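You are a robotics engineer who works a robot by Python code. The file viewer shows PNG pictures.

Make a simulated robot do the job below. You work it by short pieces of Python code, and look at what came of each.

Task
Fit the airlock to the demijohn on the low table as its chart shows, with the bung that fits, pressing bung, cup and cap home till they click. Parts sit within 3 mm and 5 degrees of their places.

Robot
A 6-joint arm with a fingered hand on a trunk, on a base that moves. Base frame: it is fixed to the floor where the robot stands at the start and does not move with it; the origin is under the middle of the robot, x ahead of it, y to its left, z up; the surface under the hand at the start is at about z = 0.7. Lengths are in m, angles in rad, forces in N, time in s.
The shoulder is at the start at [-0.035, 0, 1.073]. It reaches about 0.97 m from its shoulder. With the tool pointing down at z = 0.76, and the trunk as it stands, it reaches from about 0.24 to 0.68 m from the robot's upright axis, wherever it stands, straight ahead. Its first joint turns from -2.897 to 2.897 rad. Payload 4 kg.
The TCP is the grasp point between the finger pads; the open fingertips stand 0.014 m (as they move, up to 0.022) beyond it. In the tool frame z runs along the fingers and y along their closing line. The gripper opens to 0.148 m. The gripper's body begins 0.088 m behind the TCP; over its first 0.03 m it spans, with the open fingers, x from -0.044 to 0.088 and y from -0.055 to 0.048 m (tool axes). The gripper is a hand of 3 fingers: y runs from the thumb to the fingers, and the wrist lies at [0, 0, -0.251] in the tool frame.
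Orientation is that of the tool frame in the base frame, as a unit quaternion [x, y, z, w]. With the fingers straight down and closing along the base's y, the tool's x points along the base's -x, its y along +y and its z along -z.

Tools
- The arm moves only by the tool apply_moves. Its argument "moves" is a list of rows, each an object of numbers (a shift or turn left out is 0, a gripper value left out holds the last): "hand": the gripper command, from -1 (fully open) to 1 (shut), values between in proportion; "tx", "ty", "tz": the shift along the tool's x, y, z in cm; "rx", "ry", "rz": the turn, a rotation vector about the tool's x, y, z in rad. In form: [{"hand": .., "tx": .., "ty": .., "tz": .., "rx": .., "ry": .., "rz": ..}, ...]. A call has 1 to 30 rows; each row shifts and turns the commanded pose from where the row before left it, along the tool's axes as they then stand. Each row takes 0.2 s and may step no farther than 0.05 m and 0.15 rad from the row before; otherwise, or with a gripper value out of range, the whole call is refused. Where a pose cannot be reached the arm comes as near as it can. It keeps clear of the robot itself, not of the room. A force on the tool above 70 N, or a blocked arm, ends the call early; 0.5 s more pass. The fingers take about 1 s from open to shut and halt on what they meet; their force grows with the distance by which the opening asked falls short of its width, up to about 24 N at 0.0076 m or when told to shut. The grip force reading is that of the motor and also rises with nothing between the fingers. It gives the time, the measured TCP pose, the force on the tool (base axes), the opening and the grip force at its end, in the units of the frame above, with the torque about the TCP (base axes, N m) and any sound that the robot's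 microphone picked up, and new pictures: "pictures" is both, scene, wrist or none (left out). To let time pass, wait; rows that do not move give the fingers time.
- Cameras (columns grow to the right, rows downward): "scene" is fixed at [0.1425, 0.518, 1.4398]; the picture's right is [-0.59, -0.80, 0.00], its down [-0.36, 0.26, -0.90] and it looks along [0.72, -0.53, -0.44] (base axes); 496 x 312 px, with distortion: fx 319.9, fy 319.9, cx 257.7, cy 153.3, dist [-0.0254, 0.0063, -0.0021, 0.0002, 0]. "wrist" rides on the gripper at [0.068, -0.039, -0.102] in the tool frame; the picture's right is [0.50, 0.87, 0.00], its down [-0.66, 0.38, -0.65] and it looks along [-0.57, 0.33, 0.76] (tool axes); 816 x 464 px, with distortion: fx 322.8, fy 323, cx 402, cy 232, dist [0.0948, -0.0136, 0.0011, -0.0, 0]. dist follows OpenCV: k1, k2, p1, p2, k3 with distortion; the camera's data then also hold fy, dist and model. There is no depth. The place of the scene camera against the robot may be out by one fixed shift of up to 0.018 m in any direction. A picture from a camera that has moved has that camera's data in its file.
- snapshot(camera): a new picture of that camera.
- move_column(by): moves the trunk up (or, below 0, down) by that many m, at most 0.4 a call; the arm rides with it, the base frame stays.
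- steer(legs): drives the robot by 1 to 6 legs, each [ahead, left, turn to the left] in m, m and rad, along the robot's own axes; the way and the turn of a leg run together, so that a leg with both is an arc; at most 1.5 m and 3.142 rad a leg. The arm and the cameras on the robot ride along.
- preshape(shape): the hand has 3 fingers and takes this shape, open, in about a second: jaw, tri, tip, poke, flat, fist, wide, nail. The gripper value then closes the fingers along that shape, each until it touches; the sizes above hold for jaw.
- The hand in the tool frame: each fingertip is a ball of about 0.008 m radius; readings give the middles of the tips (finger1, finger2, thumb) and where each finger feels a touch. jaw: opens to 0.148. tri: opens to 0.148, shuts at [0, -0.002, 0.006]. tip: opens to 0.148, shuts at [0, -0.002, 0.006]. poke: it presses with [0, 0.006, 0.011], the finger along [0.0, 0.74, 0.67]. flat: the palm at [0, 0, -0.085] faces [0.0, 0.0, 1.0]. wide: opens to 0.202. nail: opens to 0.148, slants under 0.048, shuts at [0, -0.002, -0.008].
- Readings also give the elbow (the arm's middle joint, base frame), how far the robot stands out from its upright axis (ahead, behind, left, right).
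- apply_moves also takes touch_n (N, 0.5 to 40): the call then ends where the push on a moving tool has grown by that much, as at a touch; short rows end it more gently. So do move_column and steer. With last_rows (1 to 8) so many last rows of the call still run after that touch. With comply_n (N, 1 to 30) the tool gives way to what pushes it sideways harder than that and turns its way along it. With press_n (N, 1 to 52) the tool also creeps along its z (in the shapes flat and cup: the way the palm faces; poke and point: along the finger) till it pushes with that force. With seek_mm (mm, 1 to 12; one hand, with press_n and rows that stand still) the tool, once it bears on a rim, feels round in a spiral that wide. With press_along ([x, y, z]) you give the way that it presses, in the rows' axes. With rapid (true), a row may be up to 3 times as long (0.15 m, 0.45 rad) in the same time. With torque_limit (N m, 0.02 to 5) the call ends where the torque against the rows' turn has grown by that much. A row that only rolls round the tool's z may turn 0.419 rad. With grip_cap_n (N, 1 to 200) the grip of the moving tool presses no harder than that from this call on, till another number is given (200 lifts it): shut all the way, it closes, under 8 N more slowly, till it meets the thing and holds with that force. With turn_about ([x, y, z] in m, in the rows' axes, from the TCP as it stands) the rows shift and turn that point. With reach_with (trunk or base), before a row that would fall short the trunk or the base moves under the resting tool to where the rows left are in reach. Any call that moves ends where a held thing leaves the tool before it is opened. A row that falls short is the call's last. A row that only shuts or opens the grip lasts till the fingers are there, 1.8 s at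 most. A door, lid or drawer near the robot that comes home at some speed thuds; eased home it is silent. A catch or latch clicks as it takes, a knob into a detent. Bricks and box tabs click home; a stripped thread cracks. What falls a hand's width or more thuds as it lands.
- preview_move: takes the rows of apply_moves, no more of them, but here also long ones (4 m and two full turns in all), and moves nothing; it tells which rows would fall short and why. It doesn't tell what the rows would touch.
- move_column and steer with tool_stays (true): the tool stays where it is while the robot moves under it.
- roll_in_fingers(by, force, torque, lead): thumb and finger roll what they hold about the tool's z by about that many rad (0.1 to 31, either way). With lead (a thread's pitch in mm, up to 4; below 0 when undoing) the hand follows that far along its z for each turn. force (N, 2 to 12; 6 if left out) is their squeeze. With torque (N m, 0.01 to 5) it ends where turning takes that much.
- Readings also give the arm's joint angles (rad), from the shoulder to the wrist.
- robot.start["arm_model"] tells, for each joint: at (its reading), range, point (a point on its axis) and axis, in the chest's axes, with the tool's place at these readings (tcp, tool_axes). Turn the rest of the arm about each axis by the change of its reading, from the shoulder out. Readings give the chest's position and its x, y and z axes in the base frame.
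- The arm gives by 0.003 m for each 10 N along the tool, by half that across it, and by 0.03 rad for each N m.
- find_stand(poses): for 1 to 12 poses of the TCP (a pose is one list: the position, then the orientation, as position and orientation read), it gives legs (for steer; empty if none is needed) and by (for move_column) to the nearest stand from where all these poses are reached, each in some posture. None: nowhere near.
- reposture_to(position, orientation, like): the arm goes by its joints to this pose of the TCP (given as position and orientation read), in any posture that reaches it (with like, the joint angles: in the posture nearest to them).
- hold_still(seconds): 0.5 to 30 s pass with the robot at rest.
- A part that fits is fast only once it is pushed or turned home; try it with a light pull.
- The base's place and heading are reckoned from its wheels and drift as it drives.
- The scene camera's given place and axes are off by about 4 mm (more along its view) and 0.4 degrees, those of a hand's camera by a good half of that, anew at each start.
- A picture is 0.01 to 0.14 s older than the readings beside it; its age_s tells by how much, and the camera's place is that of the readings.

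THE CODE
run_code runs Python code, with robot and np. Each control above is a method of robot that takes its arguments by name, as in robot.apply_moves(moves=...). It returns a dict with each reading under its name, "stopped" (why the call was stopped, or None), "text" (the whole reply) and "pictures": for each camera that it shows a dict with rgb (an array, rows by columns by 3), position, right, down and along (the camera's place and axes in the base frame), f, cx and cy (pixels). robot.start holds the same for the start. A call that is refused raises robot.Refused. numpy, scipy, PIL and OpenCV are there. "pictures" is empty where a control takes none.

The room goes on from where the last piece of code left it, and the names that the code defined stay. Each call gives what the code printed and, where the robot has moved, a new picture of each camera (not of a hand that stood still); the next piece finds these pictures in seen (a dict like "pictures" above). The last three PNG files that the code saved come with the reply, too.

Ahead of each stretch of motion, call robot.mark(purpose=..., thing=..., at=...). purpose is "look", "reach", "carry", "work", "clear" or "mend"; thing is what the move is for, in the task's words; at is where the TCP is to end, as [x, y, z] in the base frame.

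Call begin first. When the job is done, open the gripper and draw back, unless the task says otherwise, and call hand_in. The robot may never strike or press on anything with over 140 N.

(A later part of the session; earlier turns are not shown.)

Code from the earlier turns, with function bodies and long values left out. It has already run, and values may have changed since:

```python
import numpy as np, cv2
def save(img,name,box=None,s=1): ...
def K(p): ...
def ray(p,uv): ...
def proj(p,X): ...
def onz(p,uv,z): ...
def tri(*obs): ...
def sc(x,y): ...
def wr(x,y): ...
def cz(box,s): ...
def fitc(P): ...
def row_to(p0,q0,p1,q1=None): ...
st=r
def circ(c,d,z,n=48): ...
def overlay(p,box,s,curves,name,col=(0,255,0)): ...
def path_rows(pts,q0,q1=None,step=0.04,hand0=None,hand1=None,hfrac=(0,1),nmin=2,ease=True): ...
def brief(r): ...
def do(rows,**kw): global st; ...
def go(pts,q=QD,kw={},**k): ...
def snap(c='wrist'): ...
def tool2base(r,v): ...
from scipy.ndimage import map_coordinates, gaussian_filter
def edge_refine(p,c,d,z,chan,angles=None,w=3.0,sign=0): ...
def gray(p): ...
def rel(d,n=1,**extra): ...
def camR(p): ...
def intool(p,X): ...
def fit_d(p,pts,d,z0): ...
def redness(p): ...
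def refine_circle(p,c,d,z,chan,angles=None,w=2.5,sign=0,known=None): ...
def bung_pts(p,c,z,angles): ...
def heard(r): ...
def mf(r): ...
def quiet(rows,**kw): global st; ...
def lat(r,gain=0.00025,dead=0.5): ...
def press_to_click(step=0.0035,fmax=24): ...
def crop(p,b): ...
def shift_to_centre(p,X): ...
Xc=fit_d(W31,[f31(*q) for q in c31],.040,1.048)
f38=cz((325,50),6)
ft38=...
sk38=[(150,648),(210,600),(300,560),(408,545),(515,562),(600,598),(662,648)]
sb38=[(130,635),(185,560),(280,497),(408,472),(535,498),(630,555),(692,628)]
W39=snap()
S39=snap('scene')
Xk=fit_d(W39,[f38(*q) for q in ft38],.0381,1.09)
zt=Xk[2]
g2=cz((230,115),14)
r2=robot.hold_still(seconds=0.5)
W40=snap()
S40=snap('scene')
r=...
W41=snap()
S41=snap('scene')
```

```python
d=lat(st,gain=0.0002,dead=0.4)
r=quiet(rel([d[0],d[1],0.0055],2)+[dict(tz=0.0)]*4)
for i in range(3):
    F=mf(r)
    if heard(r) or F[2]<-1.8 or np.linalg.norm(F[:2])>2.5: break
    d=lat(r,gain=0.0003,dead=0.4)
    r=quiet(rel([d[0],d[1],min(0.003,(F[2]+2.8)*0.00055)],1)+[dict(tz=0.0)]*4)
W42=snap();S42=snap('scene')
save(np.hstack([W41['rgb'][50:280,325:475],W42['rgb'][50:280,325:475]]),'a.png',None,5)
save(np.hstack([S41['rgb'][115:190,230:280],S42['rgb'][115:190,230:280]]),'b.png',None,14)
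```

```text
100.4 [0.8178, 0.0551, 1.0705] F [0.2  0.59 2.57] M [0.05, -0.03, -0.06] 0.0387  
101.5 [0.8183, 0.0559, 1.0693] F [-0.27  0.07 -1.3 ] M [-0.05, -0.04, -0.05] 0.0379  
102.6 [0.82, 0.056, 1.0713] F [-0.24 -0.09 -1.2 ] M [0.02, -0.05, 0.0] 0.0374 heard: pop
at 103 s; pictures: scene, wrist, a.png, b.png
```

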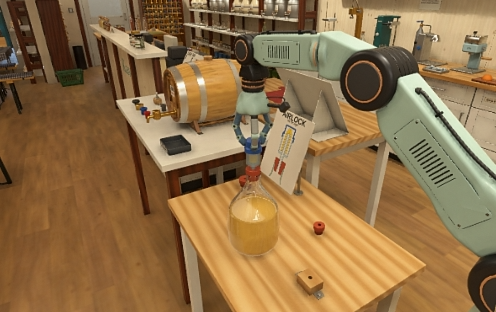

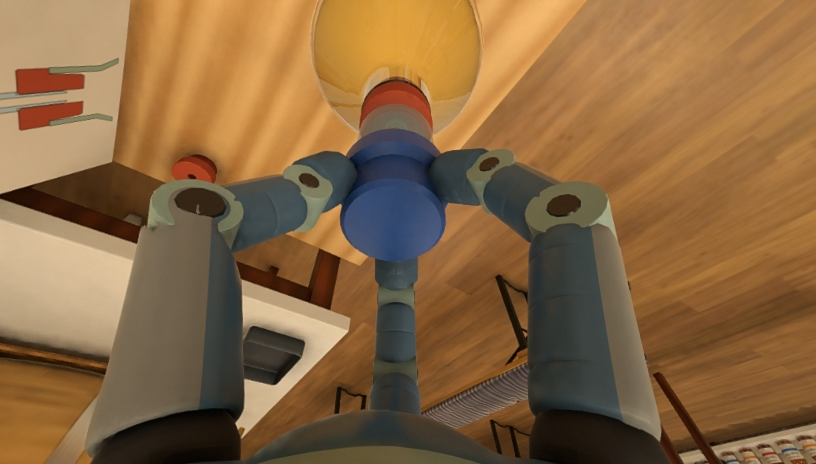

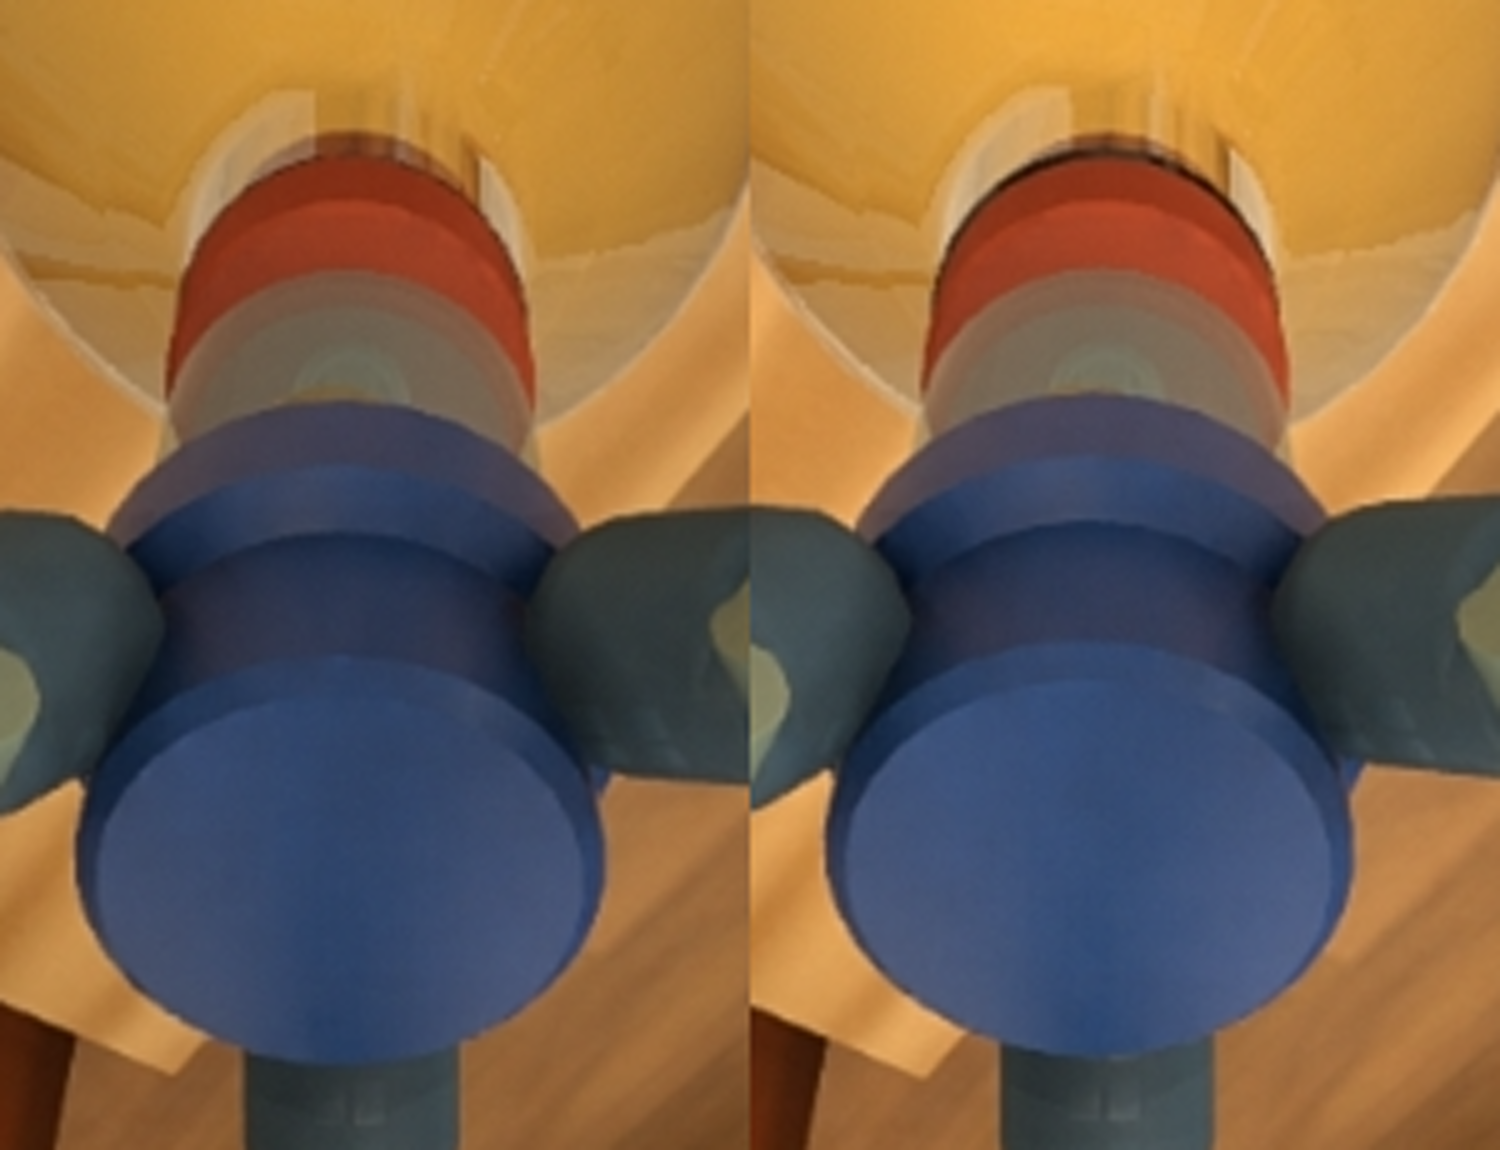

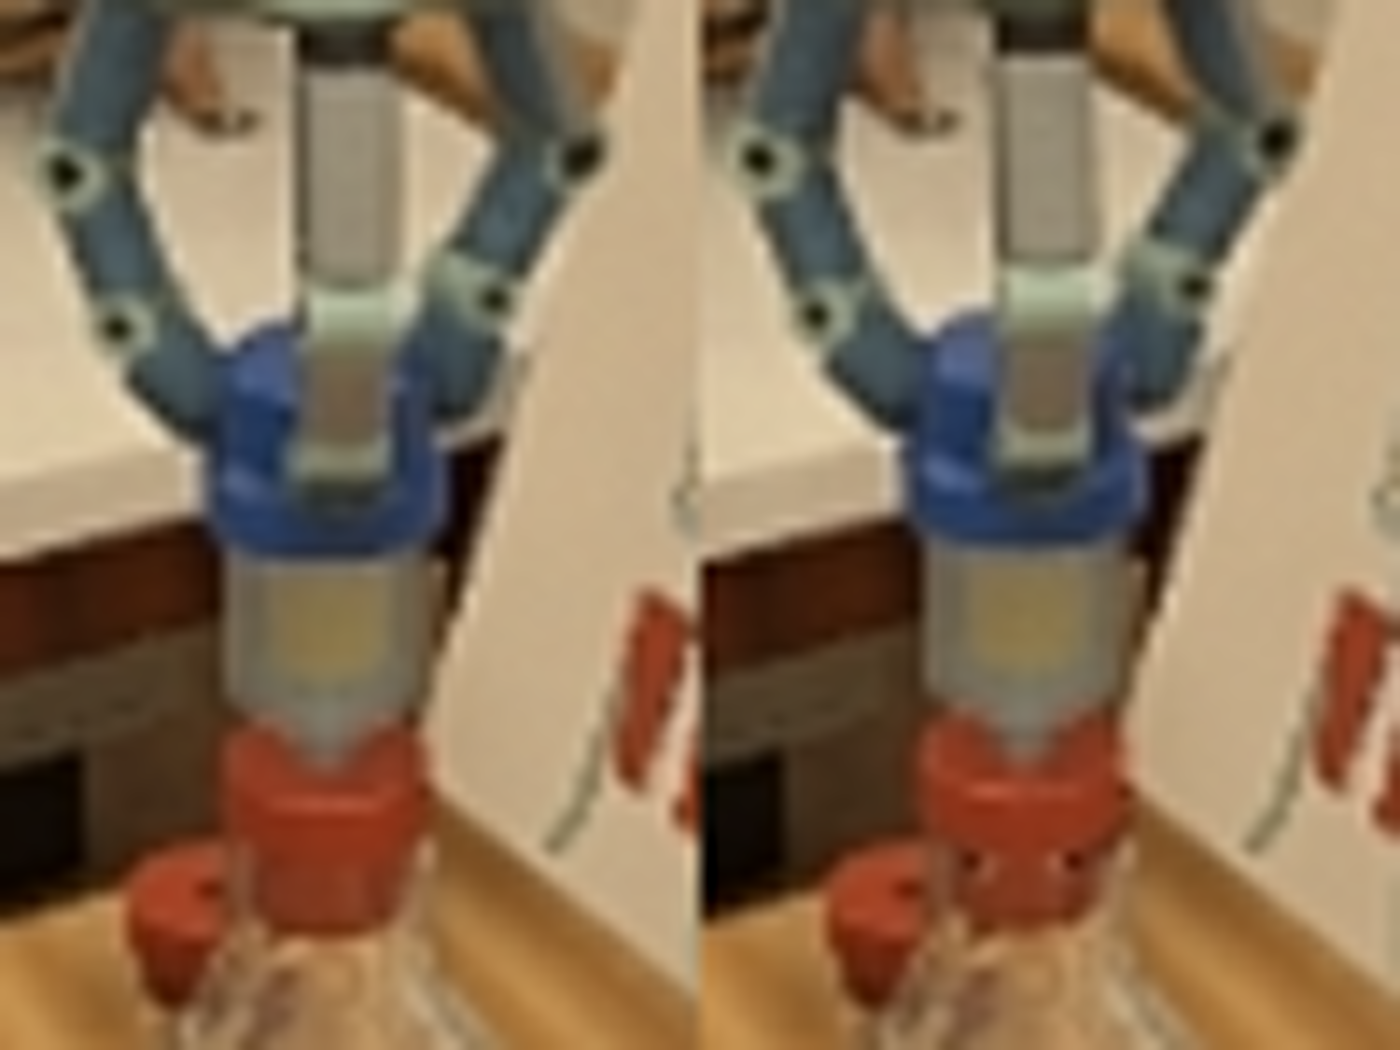

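```python
robot.mark(purpose="mend",thing="bung",at=[0.819,0.056,1.069])
r=quiet(rel([0,0,0.026],4)+[dict(tz=0.0)]*2)
W43=snap();S43=snap('scene')
save(W43['rgb'],'a.png',(335,50,465,190),8)
save(S43['rgb'],'b.png',(230,110,280,190),14)
```

```text
103.9 [0.8208, 0.0558, 1.0981] F [ 0.05 -0.3  -1.48] M [-0.01, 0.01, 0.0] 0.0376
at 104 s; pictures: scene, wrist, a.png, b.png
```

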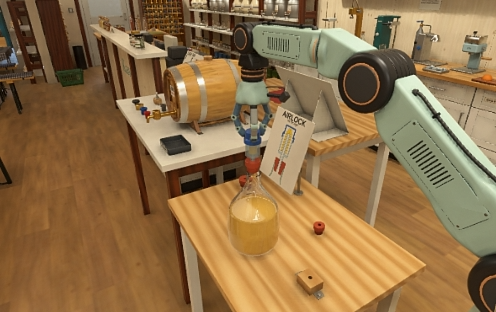

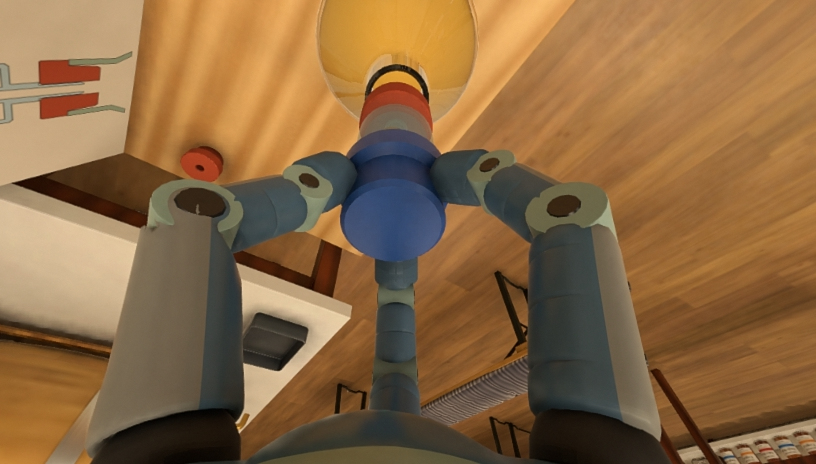

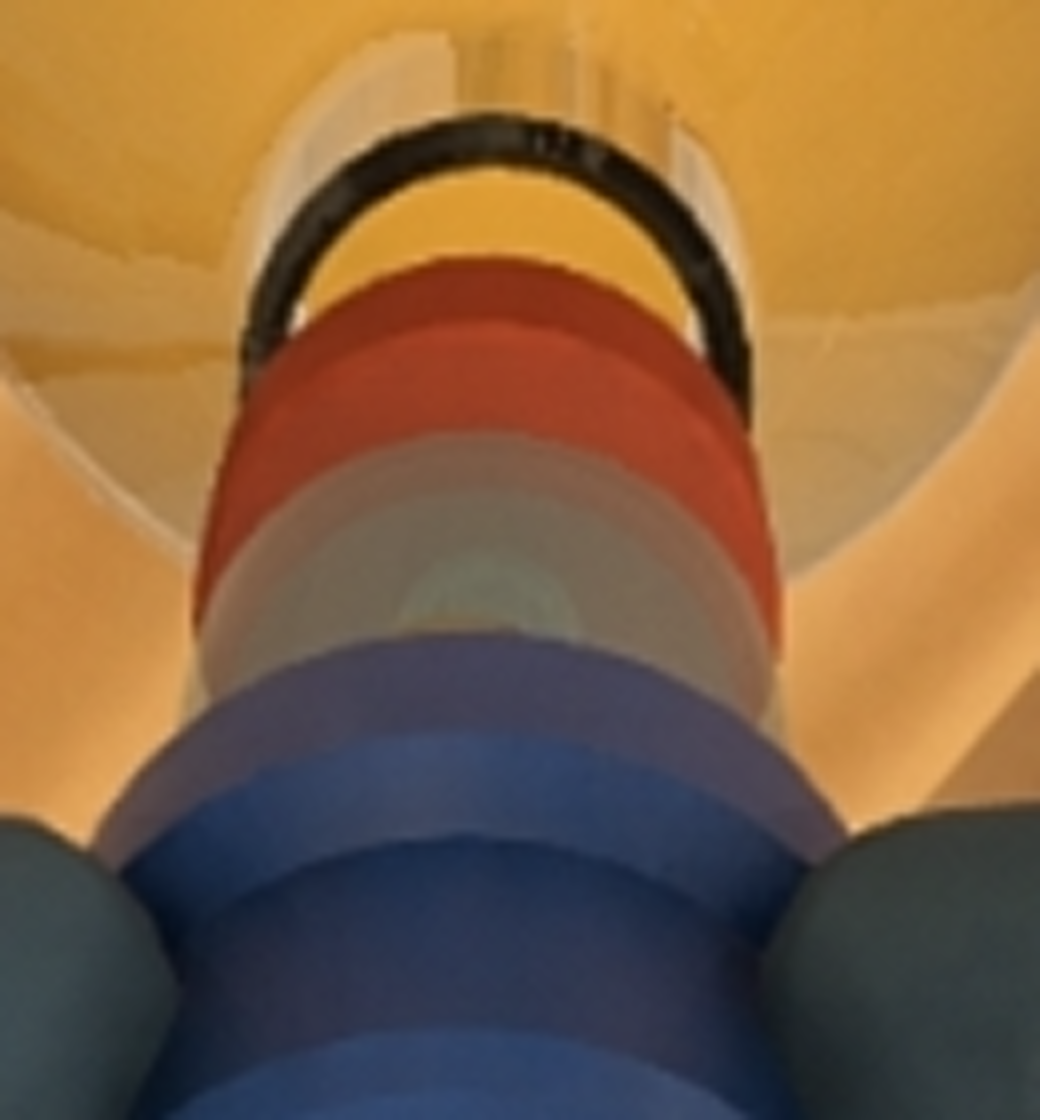

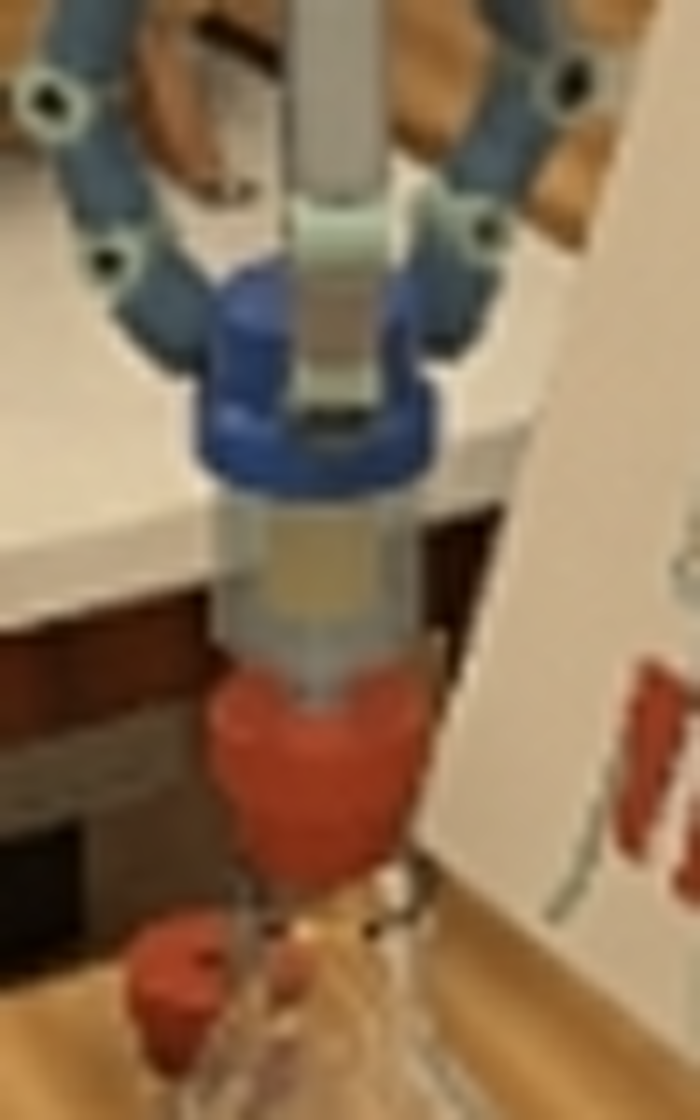

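```python
f43=cz((335,50),8)
def lum(p): return gaussian_filter(p['rgb'].astype(float).mean(2),0.5)
no=[(242,380),(250,310),(290,225),(360,155),(430,122),(497,113),(565,122),(635,158),(700,228),(740,310),(751,390)]
Xn=fit_d(W43,[f43(*q) for q in no],.0443,.966);print('neck',Xn)
hb=[(250,385),(290,335),(360,285),(430,261),(492,255),(555,262),(625,290),(695,345),(740,410)]
for dz in (0.026,0.028,0.030): print('head bottom',dz,fitc([onz(W43,f43(*q),Xn[2]+dz) for q in hb])[:2])
cbq=[(203,620),(240,550),(310,485),(400,442),(487,431),(575,443),(665,488),(735,555),(772,630)]
for dz in (0.058,0.060,0.062): print('cup bottom',dz,fitc([onz(W43,f43(*q),Xn[2]+dz) for q in cbq])[:2])
save(W43['rgb'],'a.png',(325,50,475,280),6)
g3=cz((230,110),14)
for n,q in [('neck',(329,900)),('bung',(321,740)),('cap',(317,440))]:
    o,d=ray(S43,g3(*q)); t=((Xc[:2]-o[:2])@d[:2])/(d[:2]@d[:2]); print(n,o+t*d,(o+t*d-Xc)@S43['right'])
print(st['orientation'])
```

```text
neck [0.8219 0.0542 0.9651]
head bottom 0.026 (array([0.8252, 0.0558]), np.float64(0.04573443454990183))
head bottom 0.028 (array([0.8245, 0.0554]), np.float64(0.04529509298246507))
head bottom 0.03 (array([0.8238, 0.0551]), np.float64(0.04485575141505714))
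cup bottom 0.058 (array([0.8253, 0.0561]), np.float64(0.043288486761265725))
cup bottom 0.06 (array([0.8244, 0.0557]), np.float64(0.042797117516264714))
cup bottom 0.062 (array([0.8236, 0.0552]), np.float64(0.04230574827128855))
neck [0.8118 0.0409 0.9642] 0.01479967235397709
bung [0.8126 0.042  1.0026] 0.013388760416046938
cap [0.8128 0.0423 1.0708] 0.013083709580619836
[0.004, 1.0, 0.001, -0.001]
at 104 s; pictures: a.png
```

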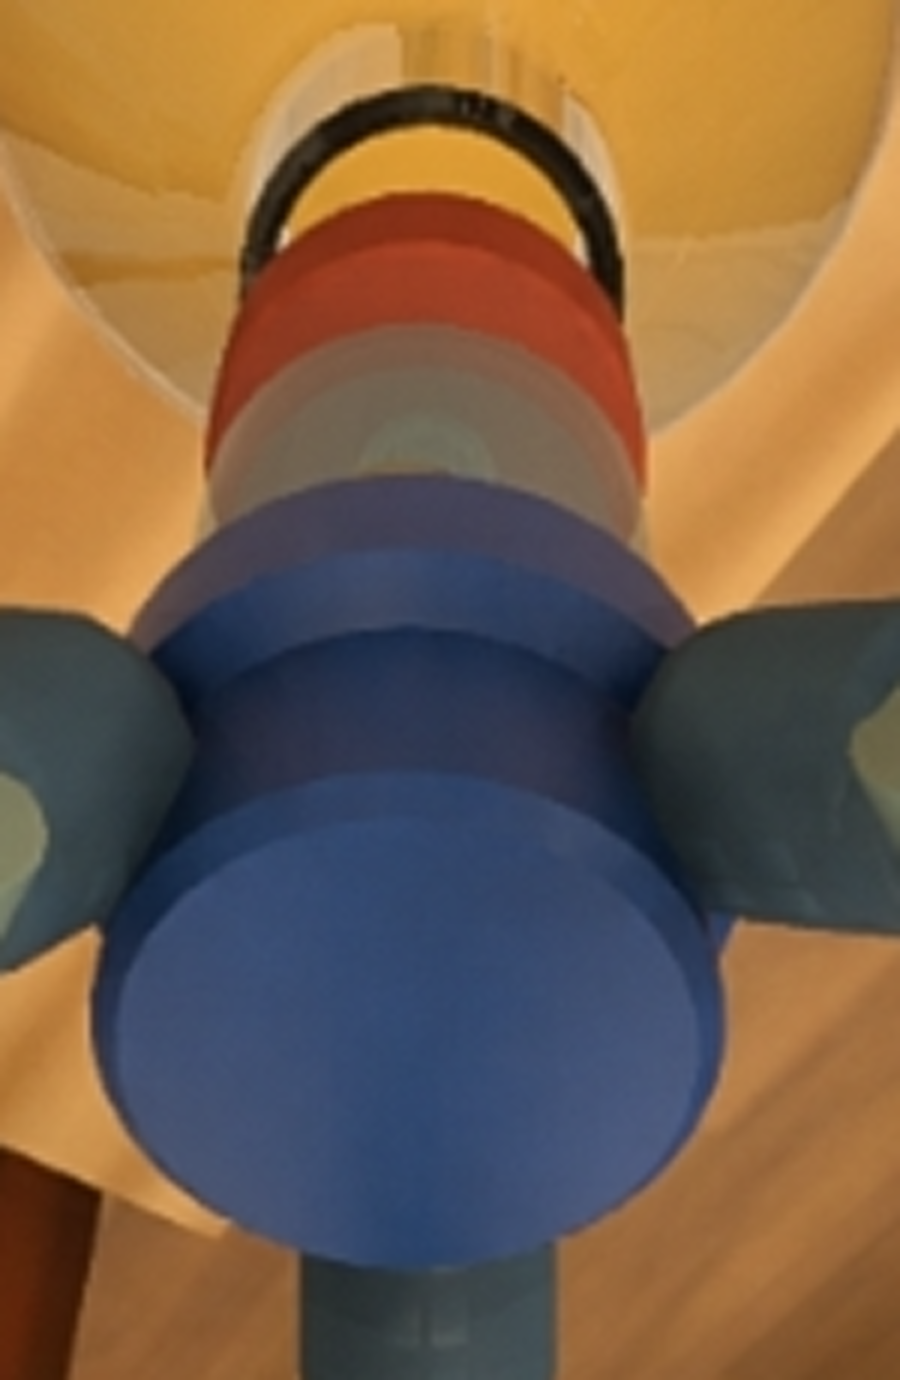

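```python
r=quiet(rel([-0.0010,-0.0005,-0.008],1)+rel([0,0,-0.0215],4)+[dict(tz=0.0)]*4)
for i in range(7):
    if heard(r) or mf(r)[2]>20 or np.linalg.norm(mf(r)[:2])>2.2 or r['position'][2]>1.076: break
    d=lat(r,gain=0.0003,dead=0.4)
    r=quiet(rel([d[0],d[1],-0.0028],1)+[dict(tz=0.0)]*4)
W44=snap();S44=snap('scene')
save(np.hstack([W41['rgb'][50:280,325:475],W44['rgb'][50:280,325:475]]),'a.png',None,5)
save(np.hstack([S41['rgb'][115:190,230:280],S44['rgb'][115:190,230:280]]),'b.png',None,14)
```

```text
105.8 [0.8189, 0.0559, 1.0696] F [ 0.62 -0.18  3.23] M [0.0, -0.04, 0.04] 0.0377  
106.9 [0.8193, 0.0561, 1.0692] F [-0.52  0.42  7.94] M [0.03, 0.0, 0.05] 0.038  
108.0 [0.818, 0.0565, 1.0684] F [ 0.32 -0.13 10.51] M [0.02, -0.02, -0.02] 0.0385  
109.1 [0.8176, 0.0564, 1.0681] F [ 1.2   0.17 15.26] M [0.09, -0.03, -0.01] 0.0393  
110.2 [0.8177, 0.0558, 1.0675] F [ 0.96  0.32 21.33] M [0.12, 0.0, 0.03] 0.0398
at 110 s; pictures: scene, wrist, a.png, b.png
```

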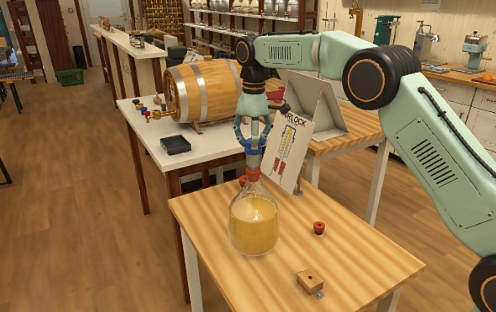

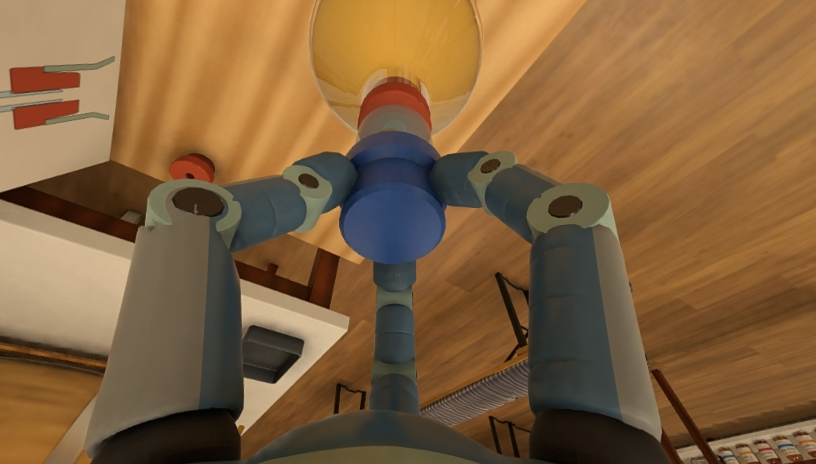

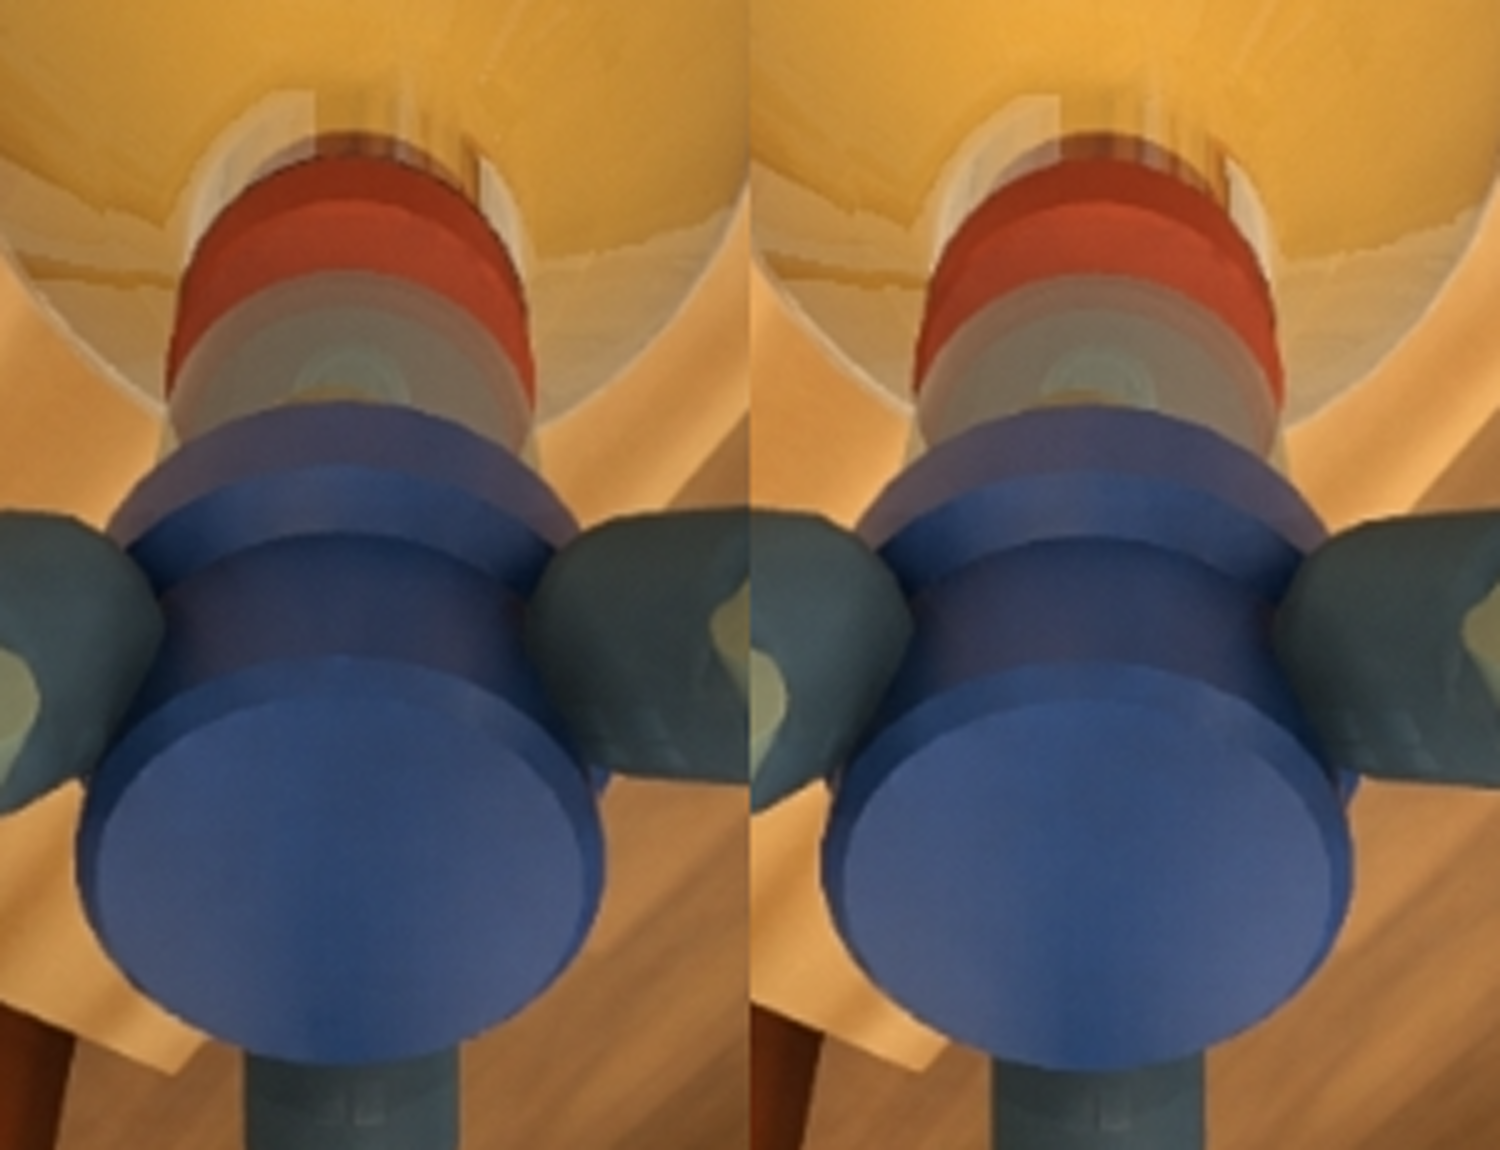

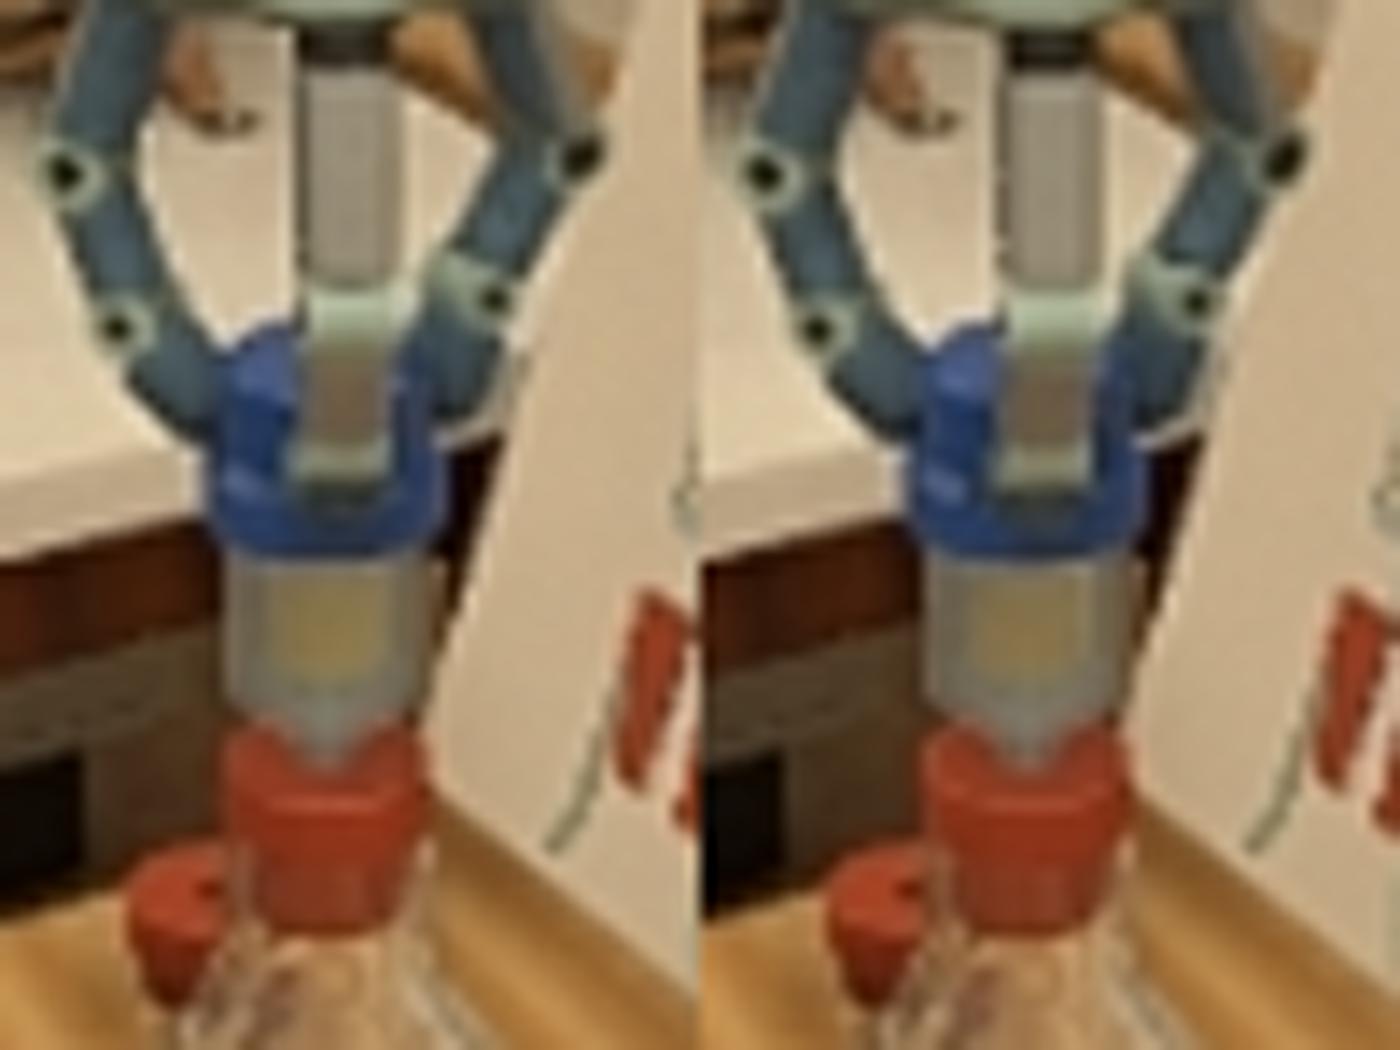

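```python
for i in range(3):
    d=lat(st,gain=0.0003,dead=0.4)
    r=quiet(rel([d[0],d[1],-0.0028],1)+[dict(tz=0.0)]*4)
    if heard(r) or mf(r)[2]>30 or np.linalg.norm(mf(r)[:2])>2.5: break
W45=snap();S45=snap('scene')
save(np.hstack([W41['rgb'][50:280,325:475],W45['rgb'][50:280,325:475]]),'a.png',None,5)
```

```text
111.3 [0.8176, 0.0562, 1.0673] F [ 1.4  -0.59 25.35] M [0.12, 0.03, 0.05] 0.04  
112.4 [0.8175, 0.0563, 1.067] F [ 0.4  -0.27 31.41] M [0.17, 0.01, 0.03] 0.0409
at 112 s; pictures: scene, wrist, a.png
```

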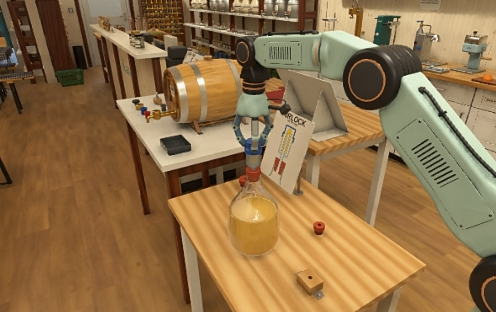

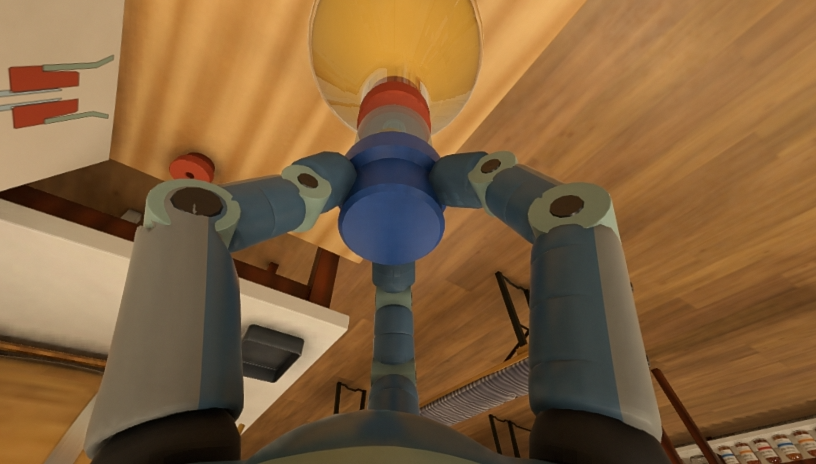

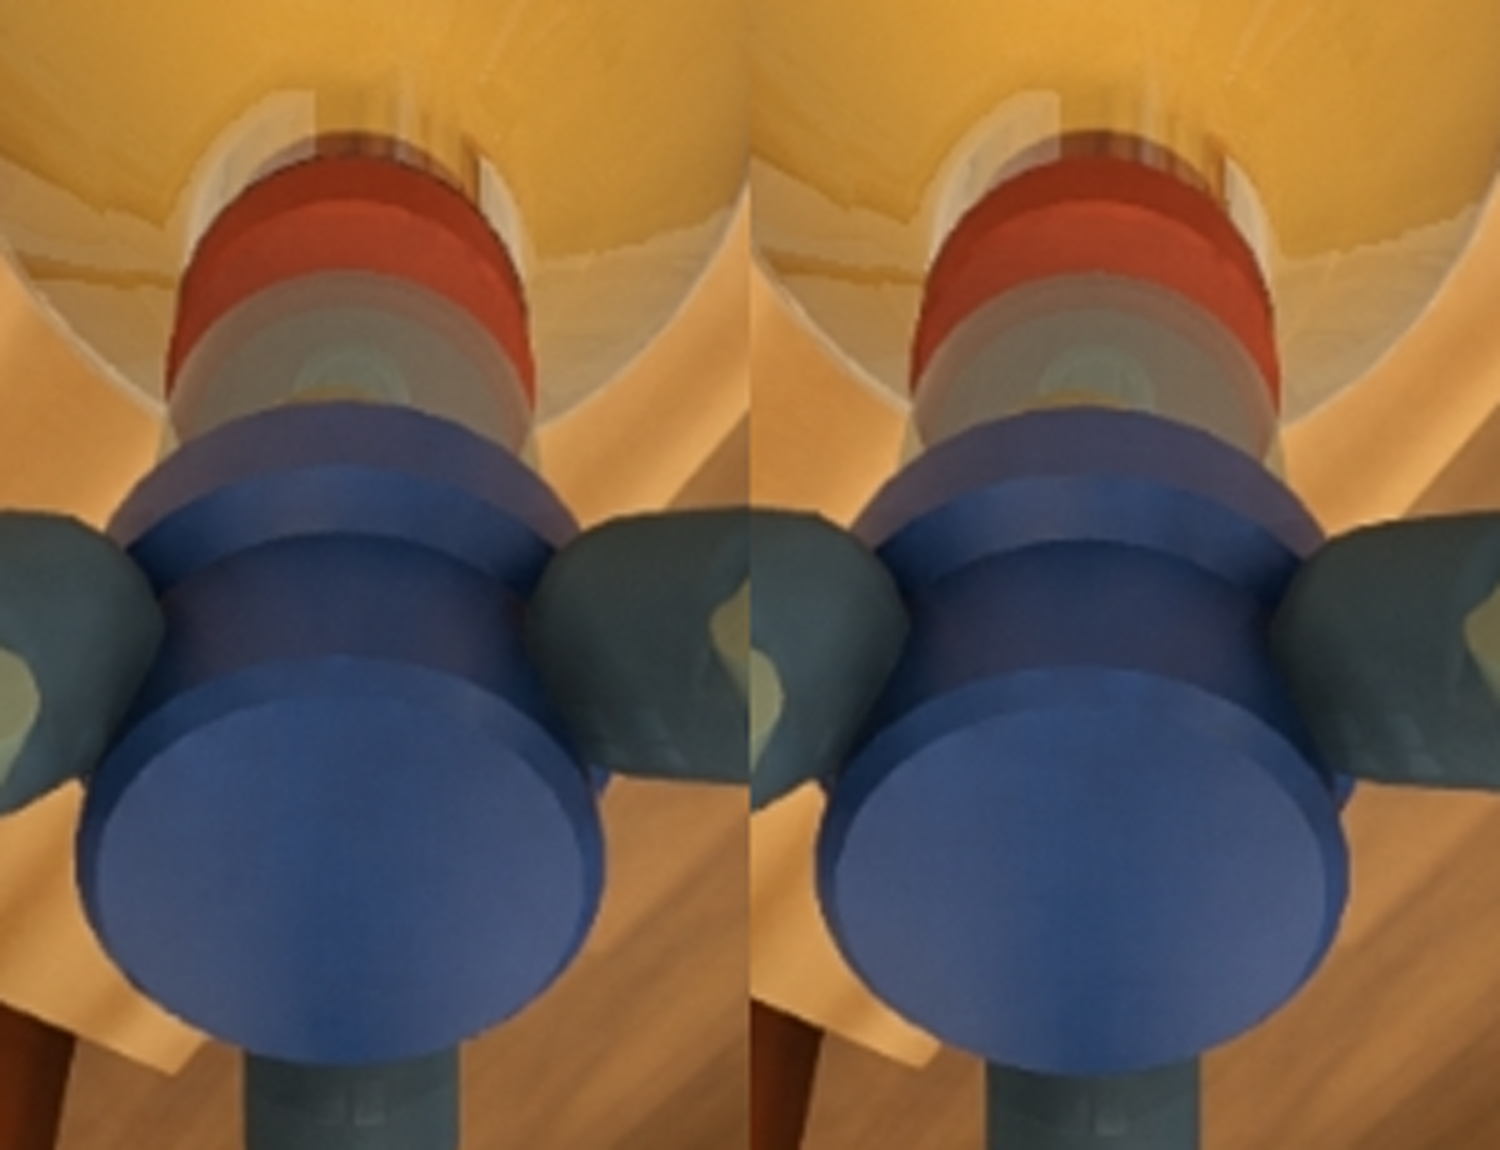

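```python
robot.mark(purpose="mend",thing="bung",at=[0.8185,0.055,0.997])
r=quiet(rel([0,0,0.0158],2)+[dict(tz=0.0)])
r=quiet([dict(hand=0.1)])
# the cap sat 2.5 mm off the grip centre: recentre on the way down
dz=0.9985-1.0690
r=quiet(rel([0.0005,-0.0022,-0.02],1)+rel([0,0,-0.035],2))
r=quiet(rel([0,0,dz+0.055],3),touch_n=3)
W46=snap();S46=snap('scene')
save(W46['rgb'],'a.png',(280,80,520,464),3)
save(S46['rgb'],'b.png',(220,115,290,195),12)
print(r['fingertips'])
```

```text
113.2 [0.8181, 0.0554, 1.0679] F [-1.2 -0.4  2.6] M [0.01, -0.02, 0.0] 0.0402  
114.8 [0.8181, 0.0554, 1.068] F [-0.1   0.3   0.37] M [-0.02, 0.01, -0.01] 0.0681  
115.8 [0.8194, 0.0543, 1.0121] F [-0.3  0.1  0.8] M [0.0, -0.03, 0.02] 0.0673  
116.9 [0.8196, 0.0535, 0.9971] F [ 0.3  0.9 -1. ] M [-0.02, -0.02, -0.01] 0.0673  
[[0.0343, 0.0213, 0.0055], [-0.0359, 0.0201, 0.0058], [-0.0001, -0.0401, 0.0047]]
at 117 s; pictures: scene, wrist, a.png, b.png
```

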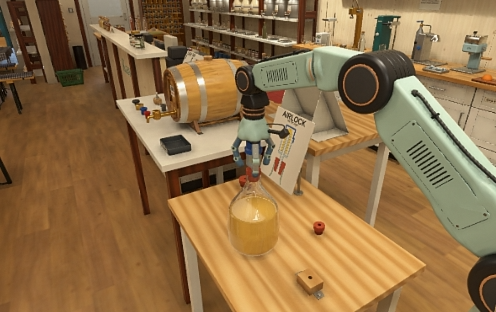

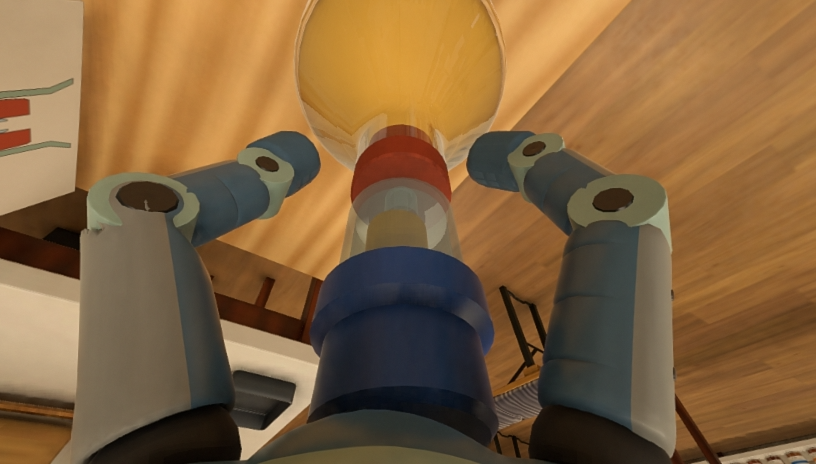

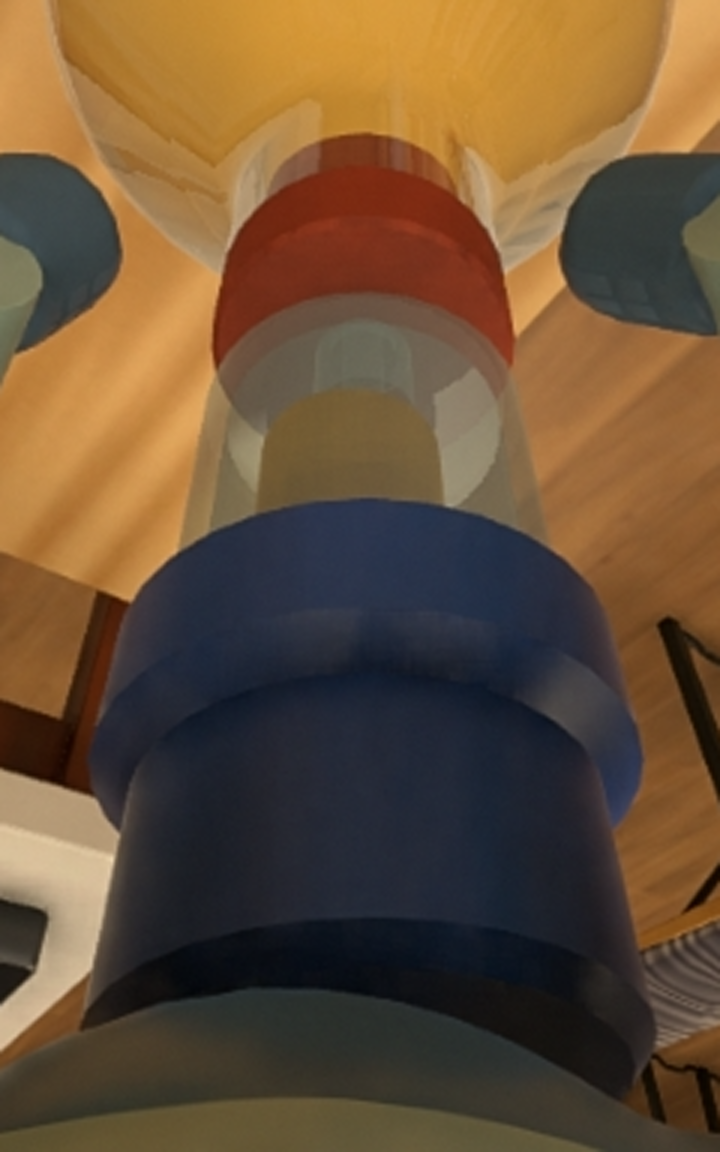

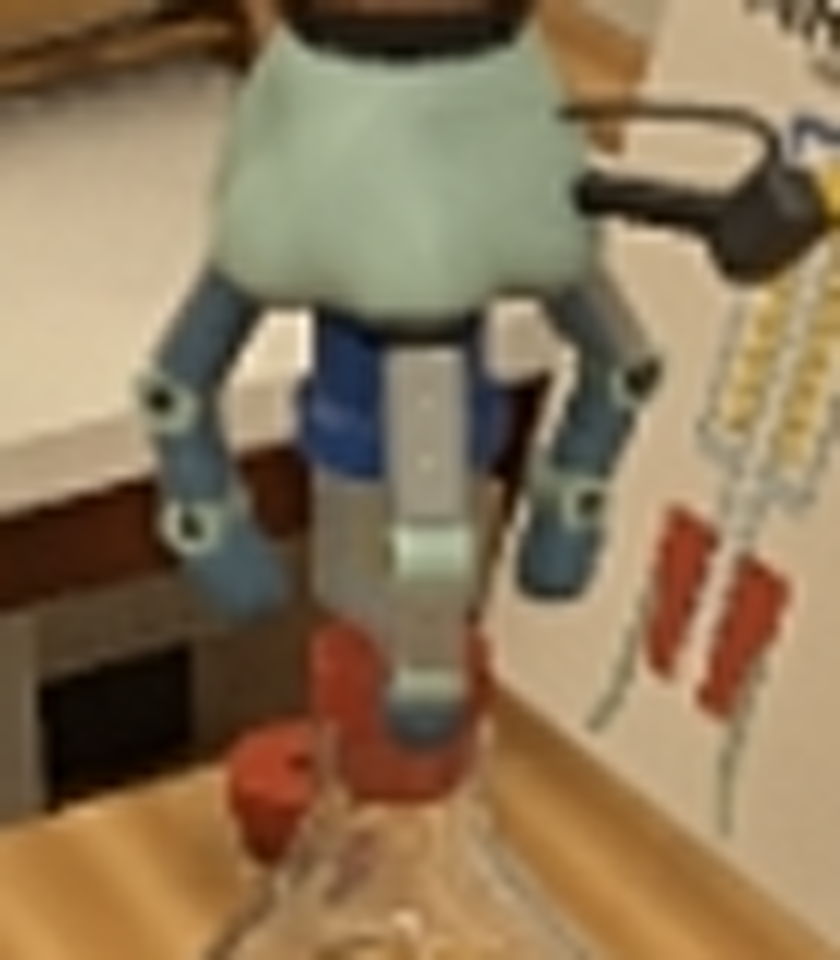

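```python
save(W46['rgb'],'a.png',(340,115,465,220),8)
f46=cz((280,80),3)
t46=[(213,345),(228,290),(280,238),(365,215),(450,238),(502,290),(516,345),(216,372),(513,368)]
Xb=fit_d(W46,[f46(*q) for q in t46],.044,.982);print(Xb,intool(W46,Xb))
hb=[(228,262),(250,215),(300,178),(365,166),(430,178),(480,215),(501,262)]
print(fitc([onz(W46,f46(*q),Xb[2]-.016) for q in hb])[:2])
print(shift_to_centre(W46,Xb))
```

```text
[0.8218 0.0535 0.9832] [-0.0026  0.0012  0.015 ]
(array([0.8219, 0.0537]), np.float64(0.04406953376856225))
[-0.0014  0.0007  0.    ]
at 117 s; pictures: a.png
```

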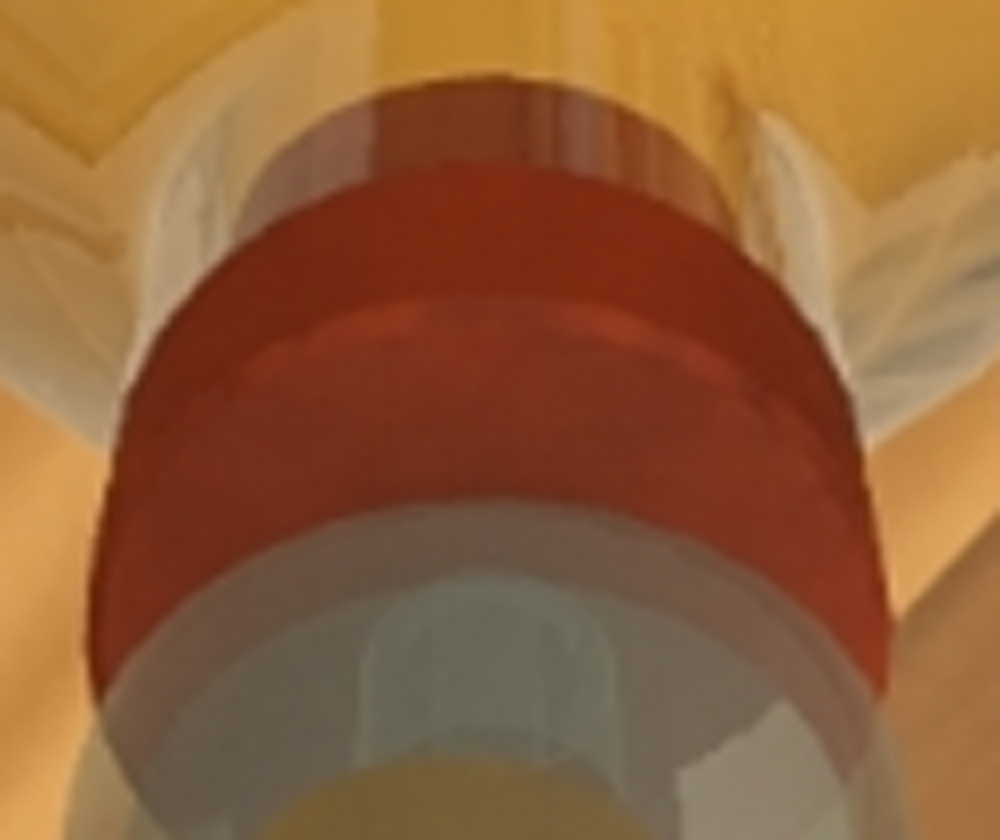

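```python
r=quiet(rel([-0.0013,0.0008,0],1,hand=0.35)+[dict(tz=0.0)]+[dict(hand=0.75)]+[dict(tz=0.0)]*2,grip_cap_n=3)
print(r.get('touch'),r['fingertips'],r['gripper_force'])
W47=snap();S47=snap('scene')
save(W47['rgb'],'a.png',(300,110,500,260),6)
save(S47['rgb'],'b.png',(220,115,290,195),12)
```

```text
118.5 [0.8178, 0.0547, 1.0004] F [0.65 0.3  1.87] M [0.12, -0.09, -0.02] 0.0254  
[[0.0197, 0.009, 0.0141], [-0.0176, 0.013, 0.0137], [0.0005, -0.0198, 0.0014]] [[0.0197, 0.0121, 0.0059], [-0.0194, 0.0114, 0.0072], [0.0001, -0.0207, 0.006]] 3.1
at 119 s; pictures: scene, wrist, a.png, b.png
```

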